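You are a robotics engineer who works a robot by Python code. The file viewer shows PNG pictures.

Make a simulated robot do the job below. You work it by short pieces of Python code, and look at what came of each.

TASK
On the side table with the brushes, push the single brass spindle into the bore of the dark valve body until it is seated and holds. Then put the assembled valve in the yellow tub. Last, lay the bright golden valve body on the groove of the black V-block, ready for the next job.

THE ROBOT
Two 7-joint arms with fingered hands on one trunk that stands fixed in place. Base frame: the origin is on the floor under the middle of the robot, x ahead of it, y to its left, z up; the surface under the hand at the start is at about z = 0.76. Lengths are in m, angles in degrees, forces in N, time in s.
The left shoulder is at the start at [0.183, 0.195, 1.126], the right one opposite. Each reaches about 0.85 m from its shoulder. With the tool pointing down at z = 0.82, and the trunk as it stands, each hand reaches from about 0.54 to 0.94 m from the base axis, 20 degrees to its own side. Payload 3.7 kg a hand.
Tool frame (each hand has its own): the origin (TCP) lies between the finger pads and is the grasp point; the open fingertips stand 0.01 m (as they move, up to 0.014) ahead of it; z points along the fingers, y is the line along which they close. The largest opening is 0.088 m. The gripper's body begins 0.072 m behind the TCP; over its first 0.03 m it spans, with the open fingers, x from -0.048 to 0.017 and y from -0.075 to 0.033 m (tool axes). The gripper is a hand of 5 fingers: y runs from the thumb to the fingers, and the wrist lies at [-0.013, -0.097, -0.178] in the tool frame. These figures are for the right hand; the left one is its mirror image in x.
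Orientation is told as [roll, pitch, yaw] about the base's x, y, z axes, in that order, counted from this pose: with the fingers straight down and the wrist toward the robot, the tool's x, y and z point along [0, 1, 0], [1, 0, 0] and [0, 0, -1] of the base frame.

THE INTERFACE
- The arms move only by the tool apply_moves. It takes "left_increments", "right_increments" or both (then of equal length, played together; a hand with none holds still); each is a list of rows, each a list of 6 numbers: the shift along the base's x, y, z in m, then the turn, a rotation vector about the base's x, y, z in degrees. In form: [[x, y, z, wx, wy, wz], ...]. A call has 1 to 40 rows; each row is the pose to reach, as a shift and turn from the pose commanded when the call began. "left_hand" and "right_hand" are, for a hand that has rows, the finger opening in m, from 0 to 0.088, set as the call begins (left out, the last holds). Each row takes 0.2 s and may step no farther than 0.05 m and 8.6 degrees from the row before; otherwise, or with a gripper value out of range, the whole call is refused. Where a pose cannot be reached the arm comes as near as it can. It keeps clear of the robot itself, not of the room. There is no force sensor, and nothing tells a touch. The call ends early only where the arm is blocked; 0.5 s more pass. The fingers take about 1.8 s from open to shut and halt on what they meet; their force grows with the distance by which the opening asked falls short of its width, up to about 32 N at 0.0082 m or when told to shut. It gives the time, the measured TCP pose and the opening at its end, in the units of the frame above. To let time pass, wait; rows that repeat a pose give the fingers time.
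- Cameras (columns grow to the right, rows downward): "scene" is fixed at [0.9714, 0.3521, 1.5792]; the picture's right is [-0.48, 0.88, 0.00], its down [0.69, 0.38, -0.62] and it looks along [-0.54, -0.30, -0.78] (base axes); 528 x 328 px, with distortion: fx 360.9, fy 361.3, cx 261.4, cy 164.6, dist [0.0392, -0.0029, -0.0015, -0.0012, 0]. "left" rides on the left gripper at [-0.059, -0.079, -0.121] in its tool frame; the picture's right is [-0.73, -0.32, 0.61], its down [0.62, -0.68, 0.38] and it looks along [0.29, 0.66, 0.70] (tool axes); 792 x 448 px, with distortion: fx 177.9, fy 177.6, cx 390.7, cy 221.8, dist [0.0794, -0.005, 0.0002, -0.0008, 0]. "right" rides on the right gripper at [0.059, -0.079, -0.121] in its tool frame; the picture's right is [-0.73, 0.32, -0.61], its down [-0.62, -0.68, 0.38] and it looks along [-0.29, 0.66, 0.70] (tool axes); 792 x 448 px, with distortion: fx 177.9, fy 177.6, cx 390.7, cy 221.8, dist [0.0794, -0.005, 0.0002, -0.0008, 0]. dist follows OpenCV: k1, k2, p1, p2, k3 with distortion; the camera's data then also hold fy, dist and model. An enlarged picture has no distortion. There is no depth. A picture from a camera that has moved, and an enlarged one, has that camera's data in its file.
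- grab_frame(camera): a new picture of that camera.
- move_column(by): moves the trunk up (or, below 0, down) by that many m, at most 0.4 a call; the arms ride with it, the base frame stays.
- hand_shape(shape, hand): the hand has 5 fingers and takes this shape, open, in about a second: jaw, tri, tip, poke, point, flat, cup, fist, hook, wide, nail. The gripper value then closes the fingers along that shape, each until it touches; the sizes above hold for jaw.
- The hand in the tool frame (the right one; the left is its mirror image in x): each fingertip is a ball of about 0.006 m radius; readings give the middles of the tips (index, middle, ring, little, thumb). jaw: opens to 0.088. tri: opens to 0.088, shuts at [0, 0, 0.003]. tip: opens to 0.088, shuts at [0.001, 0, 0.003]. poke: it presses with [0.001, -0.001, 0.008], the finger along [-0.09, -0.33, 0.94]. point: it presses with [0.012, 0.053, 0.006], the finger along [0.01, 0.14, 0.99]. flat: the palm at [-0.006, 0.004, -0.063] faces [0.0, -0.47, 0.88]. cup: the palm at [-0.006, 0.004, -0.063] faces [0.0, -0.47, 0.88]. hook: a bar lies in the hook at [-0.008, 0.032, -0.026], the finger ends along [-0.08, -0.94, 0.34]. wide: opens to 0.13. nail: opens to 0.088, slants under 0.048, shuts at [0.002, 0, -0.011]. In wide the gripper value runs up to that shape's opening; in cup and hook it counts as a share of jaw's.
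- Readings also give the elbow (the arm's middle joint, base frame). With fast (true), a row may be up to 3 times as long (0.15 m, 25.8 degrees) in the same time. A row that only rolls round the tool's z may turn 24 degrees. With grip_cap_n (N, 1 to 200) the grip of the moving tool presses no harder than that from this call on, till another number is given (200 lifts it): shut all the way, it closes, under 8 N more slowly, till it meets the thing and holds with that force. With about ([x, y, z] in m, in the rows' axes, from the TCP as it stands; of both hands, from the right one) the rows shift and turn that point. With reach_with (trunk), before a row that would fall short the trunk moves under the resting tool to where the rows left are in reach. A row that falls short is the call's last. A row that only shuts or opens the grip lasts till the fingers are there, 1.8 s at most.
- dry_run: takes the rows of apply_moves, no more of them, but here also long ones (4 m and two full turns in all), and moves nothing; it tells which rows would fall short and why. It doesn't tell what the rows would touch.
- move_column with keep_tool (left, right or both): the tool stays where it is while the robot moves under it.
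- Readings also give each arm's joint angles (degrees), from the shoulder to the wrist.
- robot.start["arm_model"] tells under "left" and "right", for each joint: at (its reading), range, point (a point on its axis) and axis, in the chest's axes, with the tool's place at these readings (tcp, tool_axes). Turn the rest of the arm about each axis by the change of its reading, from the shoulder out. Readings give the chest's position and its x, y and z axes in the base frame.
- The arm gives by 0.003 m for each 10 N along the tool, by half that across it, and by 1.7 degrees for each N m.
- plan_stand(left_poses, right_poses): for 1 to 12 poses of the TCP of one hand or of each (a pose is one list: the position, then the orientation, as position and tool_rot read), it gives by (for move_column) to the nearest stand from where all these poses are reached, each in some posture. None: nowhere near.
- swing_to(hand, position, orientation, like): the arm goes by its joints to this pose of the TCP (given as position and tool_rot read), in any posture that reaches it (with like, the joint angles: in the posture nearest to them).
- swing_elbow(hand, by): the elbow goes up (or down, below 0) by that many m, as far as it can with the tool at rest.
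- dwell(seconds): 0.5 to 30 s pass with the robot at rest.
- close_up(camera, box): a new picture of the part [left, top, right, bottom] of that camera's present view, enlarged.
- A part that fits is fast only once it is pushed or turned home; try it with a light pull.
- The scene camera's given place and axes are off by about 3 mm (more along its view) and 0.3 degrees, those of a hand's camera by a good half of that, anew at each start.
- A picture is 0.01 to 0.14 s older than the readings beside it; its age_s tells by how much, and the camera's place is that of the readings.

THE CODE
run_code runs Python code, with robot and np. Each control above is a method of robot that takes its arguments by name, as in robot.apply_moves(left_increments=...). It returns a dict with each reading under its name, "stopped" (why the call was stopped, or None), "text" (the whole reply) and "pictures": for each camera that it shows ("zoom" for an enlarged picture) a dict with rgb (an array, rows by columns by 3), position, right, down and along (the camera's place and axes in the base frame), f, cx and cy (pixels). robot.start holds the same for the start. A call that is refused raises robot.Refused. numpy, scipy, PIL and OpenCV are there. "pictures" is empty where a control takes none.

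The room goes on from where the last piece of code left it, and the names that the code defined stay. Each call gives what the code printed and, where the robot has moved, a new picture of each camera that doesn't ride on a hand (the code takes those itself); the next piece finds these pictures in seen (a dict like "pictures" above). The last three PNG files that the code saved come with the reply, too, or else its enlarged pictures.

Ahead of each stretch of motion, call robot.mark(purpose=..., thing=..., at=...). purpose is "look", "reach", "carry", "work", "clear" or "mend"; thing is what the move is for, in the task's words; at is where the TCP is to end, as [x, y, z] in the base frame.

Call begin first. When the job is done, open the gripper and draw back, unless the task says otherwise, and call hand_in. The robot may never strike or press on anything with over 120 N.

Request:
begin()

```text
The code runs in /workdir/runs/start0.
time_s: 0.0
left_position: [0.4612, 0.3532, 1.055]
left_tool_rot: [0.0, 0.1, 0.0]
left_grip_width: 0.0878
left_shape: jaw
left_fingertips: [[-0.005, 0.0491, 0.0023], [0.0091, 0.0499, 0.0022], [0.0227, 0.05, -0.0002], [0.0362, 0.0482, -0.0155], [-0.0008, -0.0499, 0.001]]
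left_joint angles: [33.6, 62.6, 38.3, 140.9, 78.5, -111.2, 33.1]
left_elbow: [0.2213, 0.4964, 0.9961]
right_position: [0.5804, -0.1431, 0.9788]
right_tool_rot: [0.0, 0.0, 0.1]
right_grip_width: 0.0876
right_shape: jaw
right_fingertips: [[0.0049, 0.0494, 0.0019], [-0.0094, 0.0498, 0.0031], [-0.0235, 0.0498, 0.0008], [-0.0349, 0.0476, -0.0156], [0.0005, -0.0506, 0.0016]]
right_joint angles: [93.9, 50.3, -57.7, 134.3, -127.5, 100.1, -110.2]
right_elbow: [0.4028, -0.4367, 1.0504]
trunk travel left (down, up): [-0.15, 0.265]
chest position: [0.1651, -0.0004, 1.1344]
chest axes: [[0.8935, 0.0, -0.4491], [0.0, 1.0, 0.0], [0.4491, 0.0, 0.8935]]
at 0 s; pictures: scene
```

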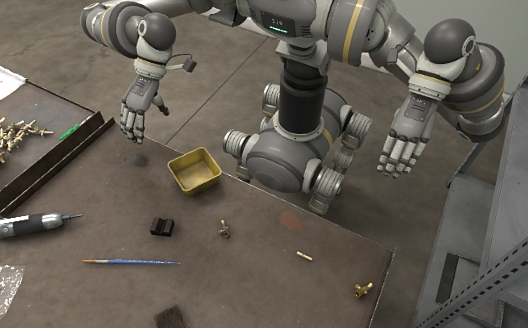

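```python
from PIL import Image
import json
print(robot.start.keys())
for k,v in robot.start.items():
    if k not in ('pictures','text'): print(k, v)
def save(p,name,scale=1):
    im=Image.fromarray(p['rgb'])
    if scale!=1: im=im.resize((im.width*scale,im.height*scale),Image.LANCZOS)
    im.save(name)
sc=robot.start['pictures']['scene']
print({k:v for k,v in sc.items() if k!='rgb'})
save(sc,'scene.png',3)
L=robot.grab_frame(camera='left')['pictures']['left']; save(L,'l.png',2)
R=robot.grab_frame(camera='right')['pictures']['right']; save(R,'r.png',2)
print({k:v for k,v in L.items() if k!='rgb'})
```

```text
dict_keys(['stopped', 'text', 'time_s', 'left_position', 'left_tool_rot', 'left_grip_width', 'left_shape', 'left_fingertips', 'left_joint angles', 'left_elbow', 'right_position', 'right_tool_rot', 'right_grip_width', 'right_shape', 'right_fingertips', 'right_joint angles', 'right_elbow', 'trunk travel left (down, up)', 'chest position', 'chest axes', 'pictures', 'arm_model'])
stopped None
time_s 0.0
left_position [0.4612, 0.3532, 1.055]
left_tool_rot [0.0, 0.1, 0.0]
left_grip_width 0.0878
left_shape jaw
left_fingertips [[-0.005, 0.0491, 0.0023], [0.0091, 0.0499, 0.0022], [0.0227, 0.05, -0.0002], [0.0362, 0.0482, -0.0155], [-0.0008, -0.0499, 0.001]]
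left_joint angles [33.6, 62.6, 38.3, 140.9, 78.5, -111.2, 33.1]
left_elbow [0.2213, 0.4964, 0.9961]
right_position [0.5804, -0.1431, 0.9788]
right_tool_rot [0.0, 0.0, 0.1]
right_grip_width 0.0876
right_shape jaw
right_fingertips [[0.0049, 0.0494, 0.0019], [-0.0094, 0.0498, 0.0031], [-0.0235, 0.0498, 0.0008], [-0.0349, 0.0476, -0.0156], [0.0005, -0.0506, 0.0016]]
right_joint angles [93.9, 50.3, -57.7, 134.3, -127.5, 100.1, -110.2]
right_elbow [0.4028, -0.4367, 1.0504]
trunk travel left (down, up) [-0.15, 0.265]
chest position [0.1651, -0.0004, 1.1344]
chest axes [[0.8935, 0.0, -0.4491], [0.0, 1.0, 0.0], [0.4491, 0.0, 0.8935]]
arm_model {'left': {'at': [33.63, 62.65, 38.32, 140.88, 78.5, -111.18, 33.12], 'range': [[-66.0, 170.0], [-23.0, 147.0], [-147.0, 147.0], [2.0, 144.0], [-164.0, 164.0], [-115.0, 115.0], [-172.0, 172.0]], 'point': [[0.02, 0.125, 0.0], [0.02, 0.195, 0.0], [0.0454, 0.2837, -0.0382], [0.1151, 0.4991, -0.1005], [0.1303, 0.4725, -0.0024], [0.1349, 0.3661, 0.1773], [0.1842, 0.3661, 0.1529]], 'axis': [[0.0, -1.0, 0.0], [0.8327, 0.0, 0.5537], [-0.2544, -0.8882, 0.3826], [0.9022, -0.3605, -0.237], [-0.0224, 0.5094, -0.8603], [-0.2422, -0.8376, -0.4896], [-0.8964, 0.0001, 0.4433]], 'slides': [False, False, False, False, False, False, False], 'tcp': [0.3014, 0.3535, 0.0619], 'tool_axes': [[0.0, 1.0, -0.0001], [0.8935, 0.0, 0.4491], [0.4491, -0.0001, -0.8935]]}, 'right': {'at': [93.94, 50.34, -57.71, 134.34, -127.49, 100.12, -110.2], 'range': [[-66.0, 170.0], [-23.0, 147.0], [-147.0, 147.0], [2.0, 144.0], [-164.0, 164.0], [-115.0, 115.0], [-172.0, 172.0]], 'point': [[0.02, -0.125, 0.0], [0.02, -0.195, 0.0], [0.0836, -0.2719, 0.0044], [0.2503, -0.435, 0.0319], [0.2761, -0.3494, 0.0826], [0.2747, -0.1564, 0.1625], [0.324, -0.1564, 0.1381]], 'axis': [[0.0, -1.0, 0.0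], [0.0687, 0.0, -0.9976], [0.6367, -0.7699, 0.0439], [-0.4684, -0.341, 0.8151], [-0.0069, 0.9239, 0.3826], [-0.4159, 0.3453, -0.8413], [0.8964, 0.0, -0.4432]], 'slides': [False, False, False, False, False, False, False], 'tcp': [0.4411, -0.1438, 0.0472], 'tool_axes': [[-0.0001, 1.0, 0.0], [0.8934, 0.0001, 0.4492], [0.4492, 0.0, -0.8934]]}}
{'position': array([0.9714, 0.3521, 1.5792]), 'right': array([-0.4825,  0.8759,  0.    ]), 'down': array([ 0.6859,  0.3779, -0.6218]), 'along': array([-0.5447, -0.3001, -0.7831]), 'f': 360.9, 'cx': 261.4, 'cy': 164.6, 'fy': 361.3, 'dist': array([ 0.0392, -0.0029, -0.0015, -0.0012,  0.    ]), 'model': 'radial', 'age_s': 0.035}
{'position': array([0.3817, 0.2943, 1.1768]), 'right': array([-0.3234, -0.7258, -0.6071]), 'down': array([-0.6815,  0.6238, -0.3827]), 'along': array([ 0.6564,  0.29  , -0.6964]), 'f': 177.9, 'cx': 390.7, 'cy': 221.8, 'fy': 177.6, 'dist': array([ 0.0794, -0.005 ,  0.0002, -0.0008,  0.    ]), 'model': 'radial', 'age_s': 0.037}
at 0 s; pictures: scene.png, l.png, r.png
```

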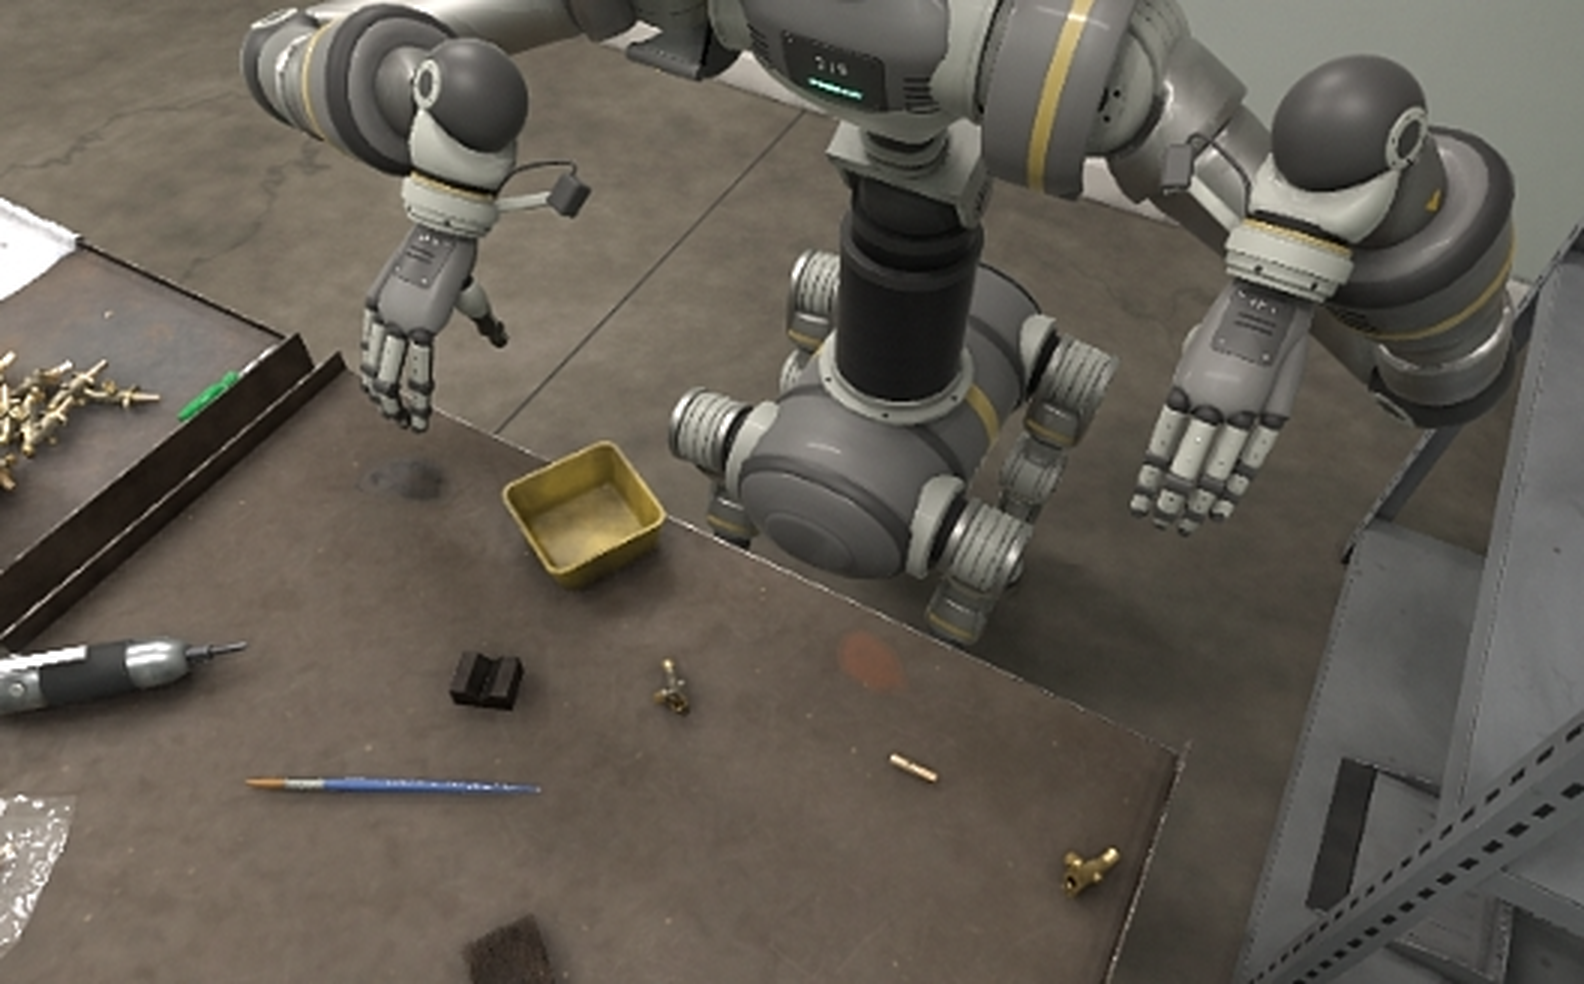

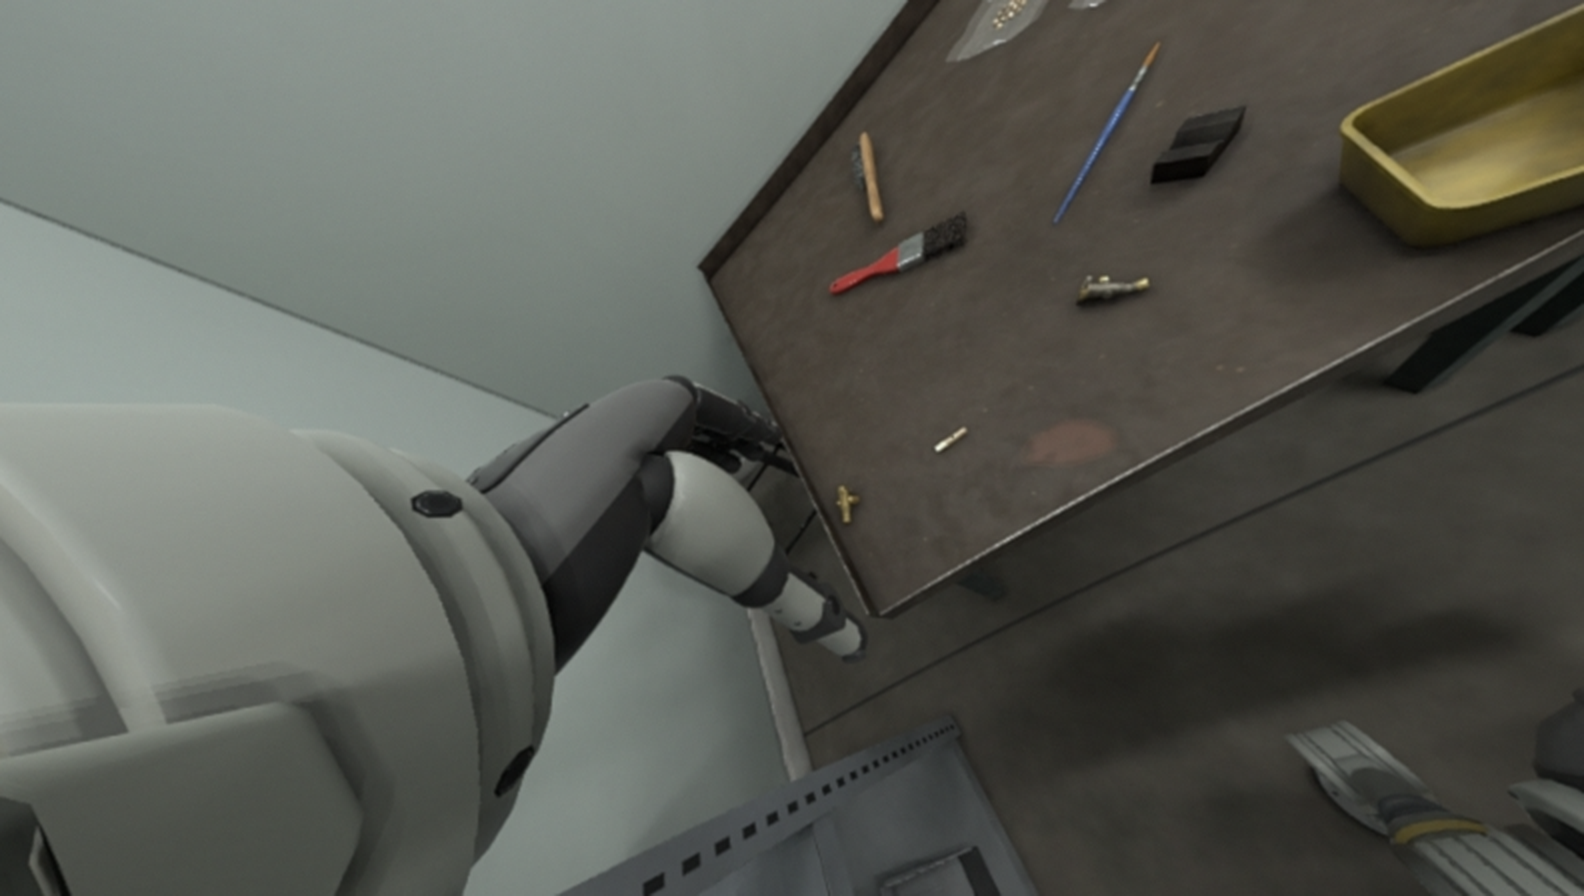

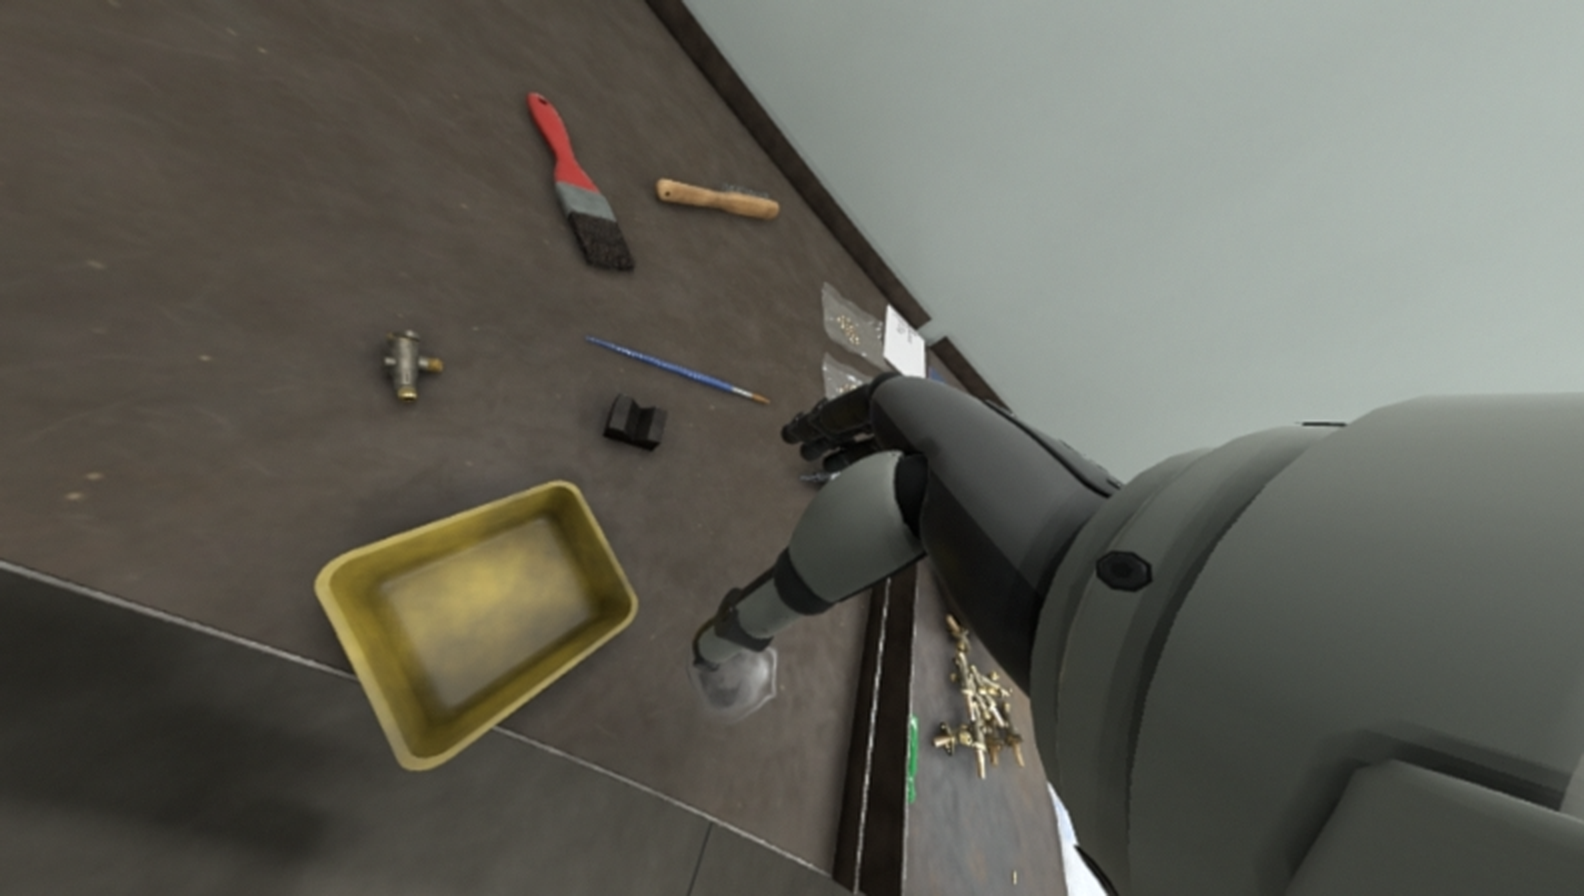

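```python
def zoom(cam,box,name=None):
    r=robot.close_up(camera=cam,box=list(box))
    p=r['pictures']['zoom']
    if name: save(p,name)
    return p
def zc(cam,u,v,h,name=None,asp=1.0):
    return zoom(cam,[int(u-h*asp),int(v-h),int(u+h*asp),int(v+h)],name)
Z={}
Z['s_dark']=zc('scene',224,229,22,'a.png')
Z['r_dark']=zc('right',205,183,30,'b.png')
Z['l_dark']=zc('left',556,145,30,'c.png')
for k,p in Z.items(): print(k,p['rgb'].shape,{a:b for a,b in p.items() if a!='rgb'})
```

```text
s_dark (328, 528, 3) {'position': array([0.9714, 0.3521, 1.5792]), 'right': array([-0.4825,  0.8759,  0.    ]), 'down': array([ 0.6859,  0.3779, -0.6218]), 'along': array([-0.5447, -0.3001, -0.7831]), 'f': 2702.6, 'cx': 543.1, 'cy': -317.1, 'age_s': 0.035}
r_dark (447, 792, 3) {'position': array([ 0.5022, -0.084 ,  1.1   ]), 'right': array([ 0.3229, -0.7256,  0.6076]), 'down': array([-0.6802, -0.6243, -0.3842]), 'along': array([ 0.6581, -0.2893, -0.6952]), 'f': 1400.6, 'cx': 1749.4, 'cy': 510.9, 'age_s': 0.036}
l_dark (447, 792, 3) {'position': array([0.3817, 0.2943, 1.1768]), 'right': array([-0.3234, -0.7258, -0.6071]), 'down': array([-0.6815,  0.6238, -0.3827]), 'along': array([ 0.6564,  0.29  , -0.6964]), 'f': 1387.9, 'cx': -808.2, 'cy': 786.4, 'age_s': 0.037}
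at 0 s; pictures: a.png, b.png, c.png
```

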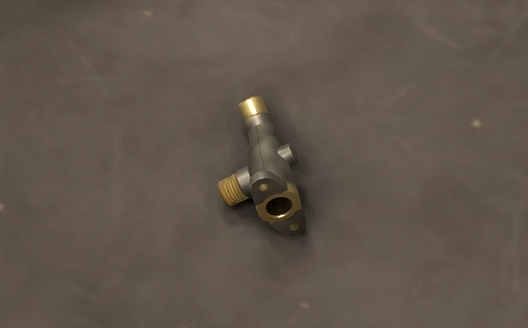

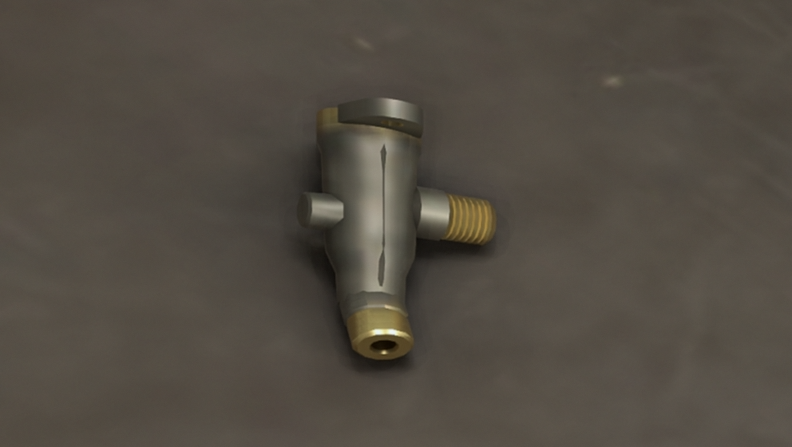

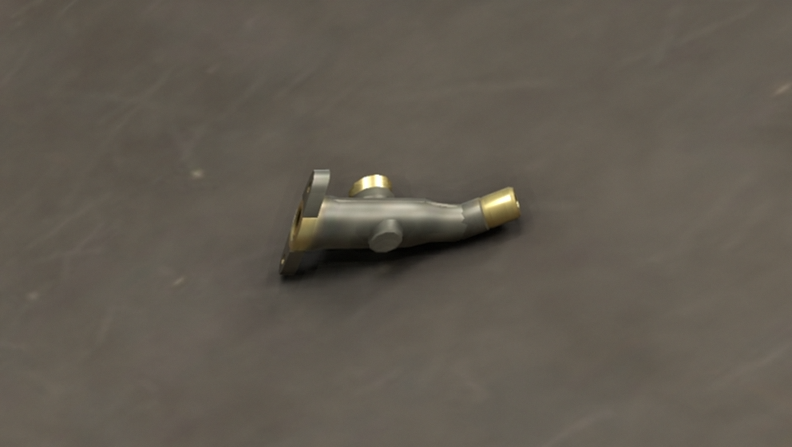

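```python
Z['s_sp']=zc('scene',304,256,16,'a.png')
Z['l_sp']=zc('left',475,219,20,'b.png')
Z['s_dark']=zc('scene',224,229,16,'c.png')
save(Z['s_sp'],'a.png',2);save(Z['s_dark'],'c.png',2)
for k,p in Z.items(): print(k,p['rgb'].shape,{a:b for a,b in p.items() if a in('f','cx','cy')})
```

```text
s_dark (328, 528, 3) {'f': 3712.7, 'cx': 647.8, 'cy': -496.9}
r_dark (447, 792, 3) {'f': 1400.6, 'cx': 1749.4, 'cy': 510.9}
l_dark (447, 792, 3) {'f': 1387.9, 'cx': -808.2, 'cy': 786.4}
s_sp (328, 528, 3) {'f': 3722.1, 'cx': -175.1, 'cy': -775.8}
l_sp (447, 792, 3) {'f': 2005.7, 'cx': -537.0, 'cy': 254.7}
at 0 s; pictures: b.png, a.png, c.png
```

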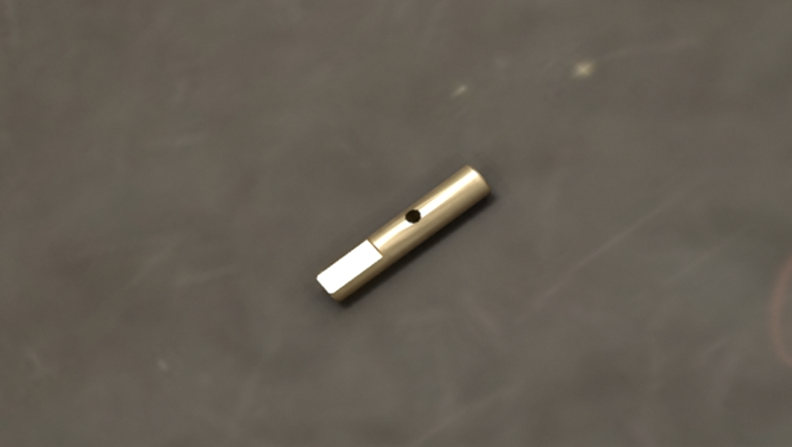

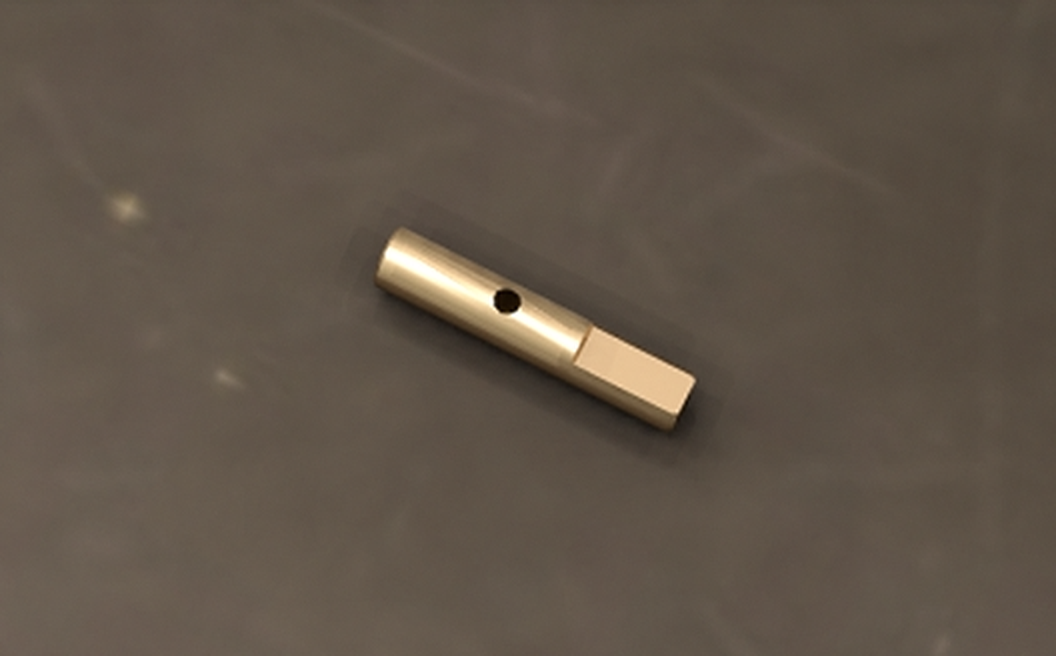

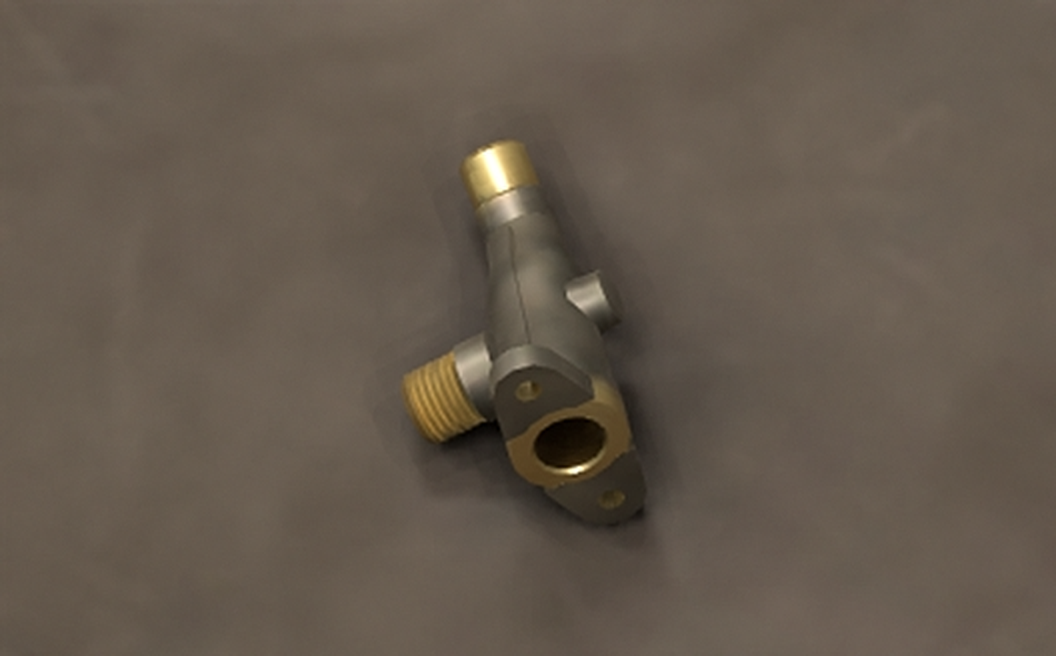

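```python
Z['s_gold']=zc('scene',363,290,18,'a.png')
Z['l_gold']=zc('left',423,252,20,'b.png')
Z['s_v']=zc('scene',162,227,18,'c.png')
save(Z['s_gold'],'a.png',2);save(Z['s_v'],'c.png',2)
```

```text
at 0 s; pictures: b.png, a.png, c.png
```

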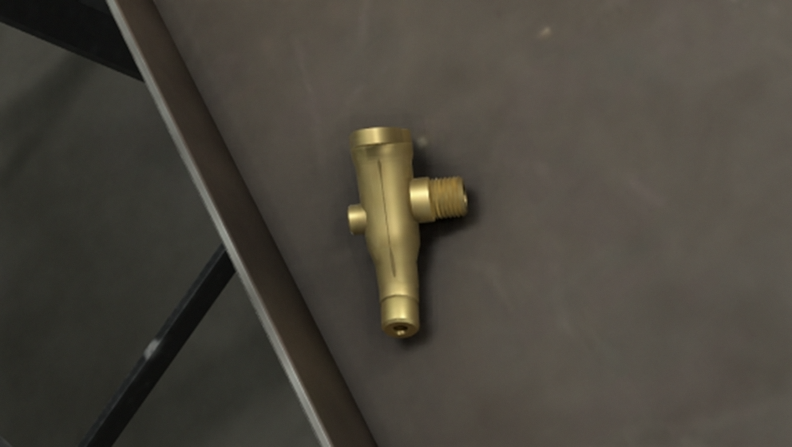

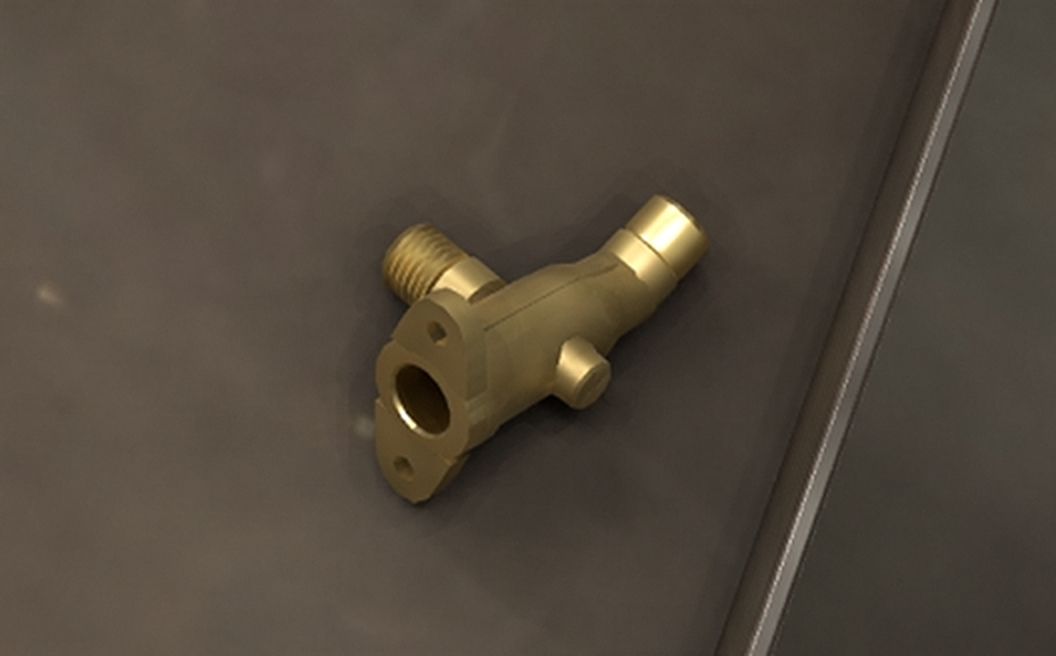

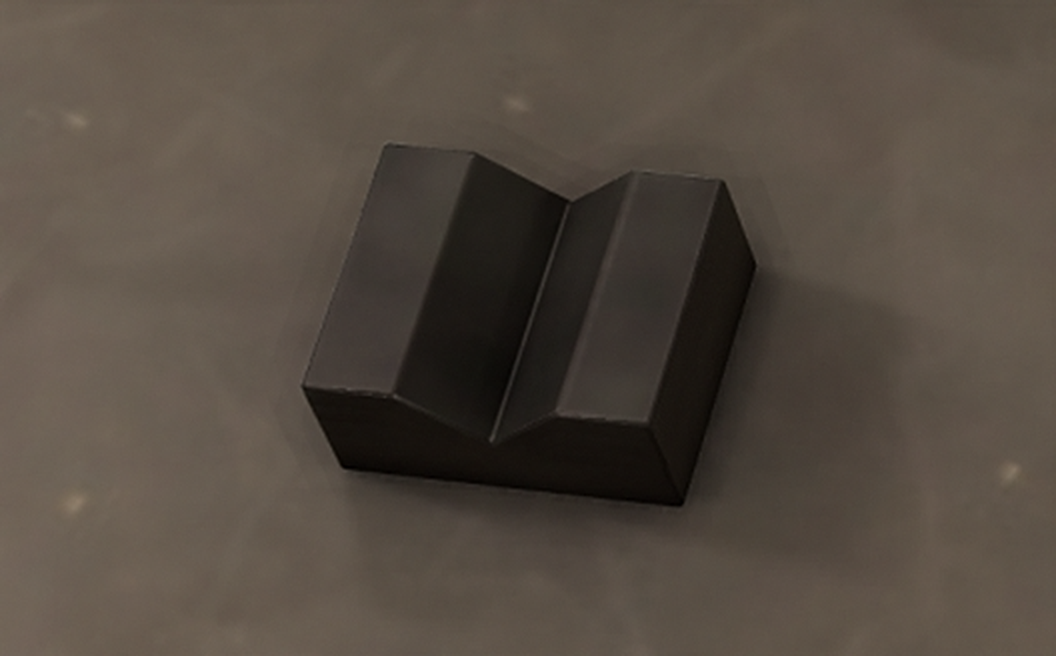

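```python
import cv2
np.set_printoptions(precision=4,suppress=True)
def ray(p,u,v):
    if 'dist' in p and p.get('dist') is not None:
        K=np.array([[p['f'],0,p['cx']],[0,p.get('fy',p['f']),p['cy']],[0,0,1]])
        x,y=cv2.undistortPointsIter(np.array([[[u,v]]],float),K,np.array(p['dist']),None,None,(3,100,1e-9))[0,0]
    else:
        x=(u-p['cx'])/p['f']; y=(v-p['cy'])/p['f']
    d=p['along']+x*p['right']+y*p['down']
    return np.array(p['position']),d/np.linalg.norm(d)
def proj(p,X):
    X=np.atleast_2d(np.array(X,float))-p['position']
    c=np.stack([X@p['right'],X@p['down'],X@p['along']],1)
    if 'dist' in p and p.get('dist') is not None:
        K=np.array([[p['f'],0,p['cx']],[0,p.get('fy',p['f']),p['cy']],[0,0,1]])
        return cv2.projectPoints(c,np.zeros(3),np.zeros(3),K,np.array(p['dist']))[0][:,0].squeeze()
    return np.stack([p['f']*c[:,0]/c[:,2]+p['cx'],p['f']*c[:,1]/c[:,2]+p['cy']],1).squeeze()
def tri(*obs):
    A=np.zeros((3,3));b=np.zeros(3);rs=[]
    for p,u,v in obs:
        o,d=ray(p,u,v);M=np.eye(3)-np.outer(d,d);A+=M;b+=M@o;rs.append((o,M))
    X=np.linalg.solve(A,b)
    return X,np.array([np.linalg.norm(M@(X-o)) for o,M in rs])*1000
def onz(p,u,v,z):
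    o,d=ray(p,u,v);return o+d*(z-o[2])/d[2]
s,l=Z['s_sp'],Z['l_sp']
for n,a,b in [('spot1',(126,207),(584,69)),('spot2',(226,377),(459,91)),('hole',(507,301),(412.5,216)),
  ('f1',(593,327),(383,257)),('f2',(574,363),(367,239)),('f3',(696,378),(332,293)),('f4',(677,416),(316,277))]:
    print(n,*tri((s,a[0]/2,a[1]/2),(l,*b)))
s,l,r=Z['s_dark'],Z['l_dark'],Z['r_dark']
print('boss',*tri((s,611/2,297/2),(l,386,240),(r,304,211)))
print('bore',*tri((s,570/2,444/2),(l,298,222)))
print('tip',*tri((r,383,346),(l,517,203)))
print('ear hole up',*tri((s,527/2,390/2),(l,309,188)))
print('ear hole low',*tri((s,611/2,498/2),(l,285,261)))
Z['r_v']=zc('right',318,211,22,'a.png')
Z['l_v']=zc('left',598,73,30,'b.png')
Z['r_dark2']=zc('right',205,183,21,'c.png')
```

```text
spot1 [0.607  0.2187 0.759 ] [3.1008 3.1008]
spot2 [0.6203 0.2386 0.7591] [3.2246 3.2246]
hole [0.5991 0.2638 0.7663] [2.8843 2.8843]
f1 [0.5963 0.2737 0.7646] [2.8014 2.8014]
f2 [0.6017 0.2736 0.7651] [2.8006 2.8006]
f3 [0.5964 0.2864 0.7649] [2.5136 2.5136]
f4 [0.6017 0.2866 0.7648] [2.6873 2.6873]
boss [0.6268 0.0713 0.773 ] [4.1055 3.2298 1.2216]
bore [0.6475 0.0774 0.7742] [3.5395 3.5395]
tip [0.6161 0.0486 0.7649] [0.1939 0.1939]
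ear hole up [0.648  0.0728 0.7837] [3.9825 3.9825]
ear hole low [0.6469 0.0821 0.7633] [3.8515 3.8515]
at 0 s; pictures: a.png, b.png, c.png
```

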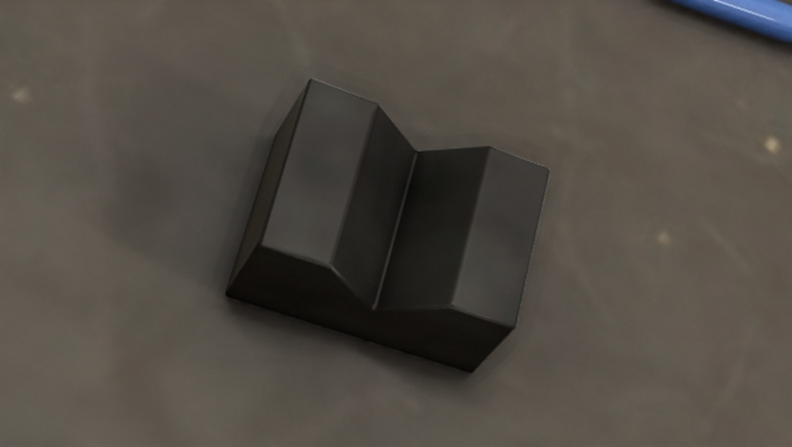

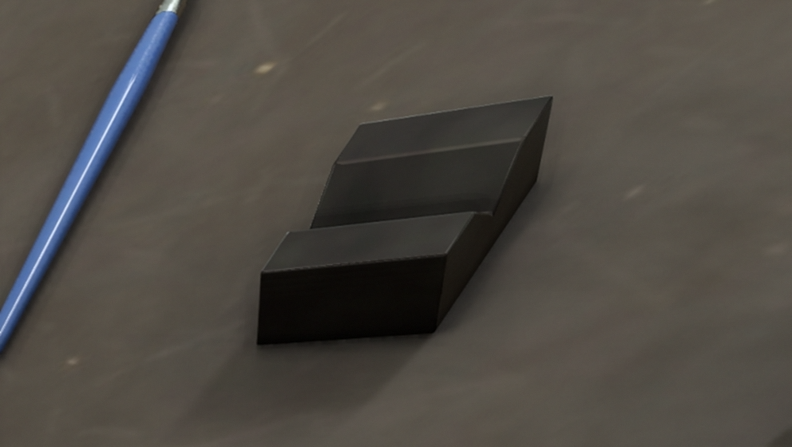

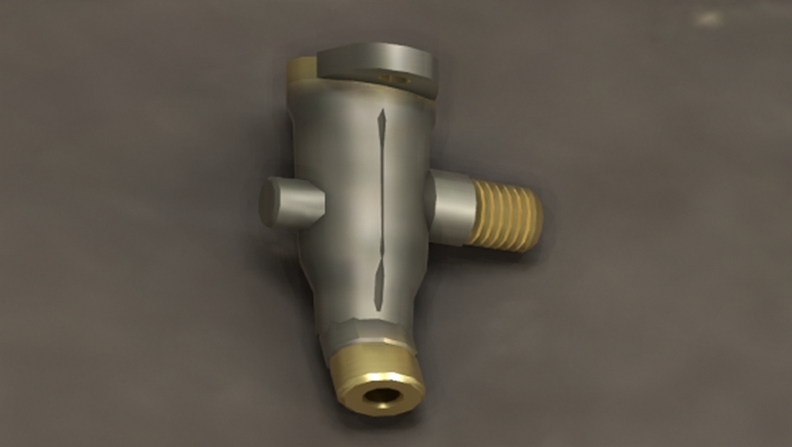

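```python
import time
from scipy.spatial.transform import Rotation as Rot
from scipy.optimize import least_squares
R0=np.array([[0,1,0],[1,0,0],[0,0,-1.]]).T
def Rtool(rpy): return Rot.from_euler('xyz',rpy,degrees=True).as_matrix()@R0
def rpy_of(Rm): return Rot.from_matrix(Rm@R0.T).as_euler('xyz',degrees=True)
SZ={'scene':(528,328),'left':(792,448),'right':(792,448)}
def tiles(cam,base,pts,zoomf=5):
    W,H=SZ[cam];w,h=int(W/zoomf),int(H/zoomf)
    c=(pts-base['position'])@base['along']
    uv=proj(base,pts[c>0.05]); uv=uv[(uv[:,0]>0)&(uv[:,0]<W)&(uv[:,1]>0)&(uv[:,1]<H)]
    cells=set((int(u//(w*0.85)),int(v//(h*0.85))) for u,v in uv)
    out=[]
    for i,j in sorted(cells):
        l=min(int(i*w*0.85),W-w);t=min(int(j*h*0.85),H-h)
        out.append(zoom(cam,[l,t,l+w,t+h]))
    return out
def ortho(ps,x0,x1,y0,y1,res,z):
    xs=np.arange(x1,x0,-res);ys=np.arange(y1,y0,-res)
    X,Y=np.meshgrid(xs,ys,indexing='ij');P=np.stack([X,Y,np.full_like(X,z)],-1).reshape(-1,3)
    acc=np.zeros(X.shape+(3,),np.float32);ws=np.zeros(X.shape,np.float32)
    for p in ps:
        uv=proj(p,P).reshape(X.shape+(2,)).astype(np.float32)
        h,w=p['rgb'].shape[:2]
        wt=np.clip(np.minimum(np.minimum(uv[...,0],w-1-uv[...,0]),np.minimum(uv[...,1],h-1-uv[...,1])),0,60)
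        wt[((P-p['position'])@p['along']).reshape(X.shape)<0.02]=0
        acc+=cv2.remap(p['rgb'],uv[...,0],uv[...,1],cv2.INTER_LINEAR)*wt[...,None];ws+=wt
    return (acc/np.maximum(ws,1e-6)[...,None]).astype(np.uint8),ws>0,xs,ys
G=np.array([[x,y,0.76] for x in np.arange(0.5,0.85,0.02) for y in np.arange(-0.15,0.46,0.02)])
t=time.time()
T0={'scene':tiles('scene',sc,G),'left':tiles('left',L,G),'right':tiles('right',R,G)}
print({k:len(v) for k,v in T0.items()},time.time()-t)
O={}
for k in T0:
    O[k]=ortho(T0[k],0.48,0.85,-0.17,0.47,0.0004,0.76); Image.fromarray(O[k][0]).save(f'o_{k}.png')
```

```text
{'scene': 12, 'left': 12, 'right': 15} 20.024779081344604
at 0 s; pictures: o_scene.png, o_left.png, o_right.png
```

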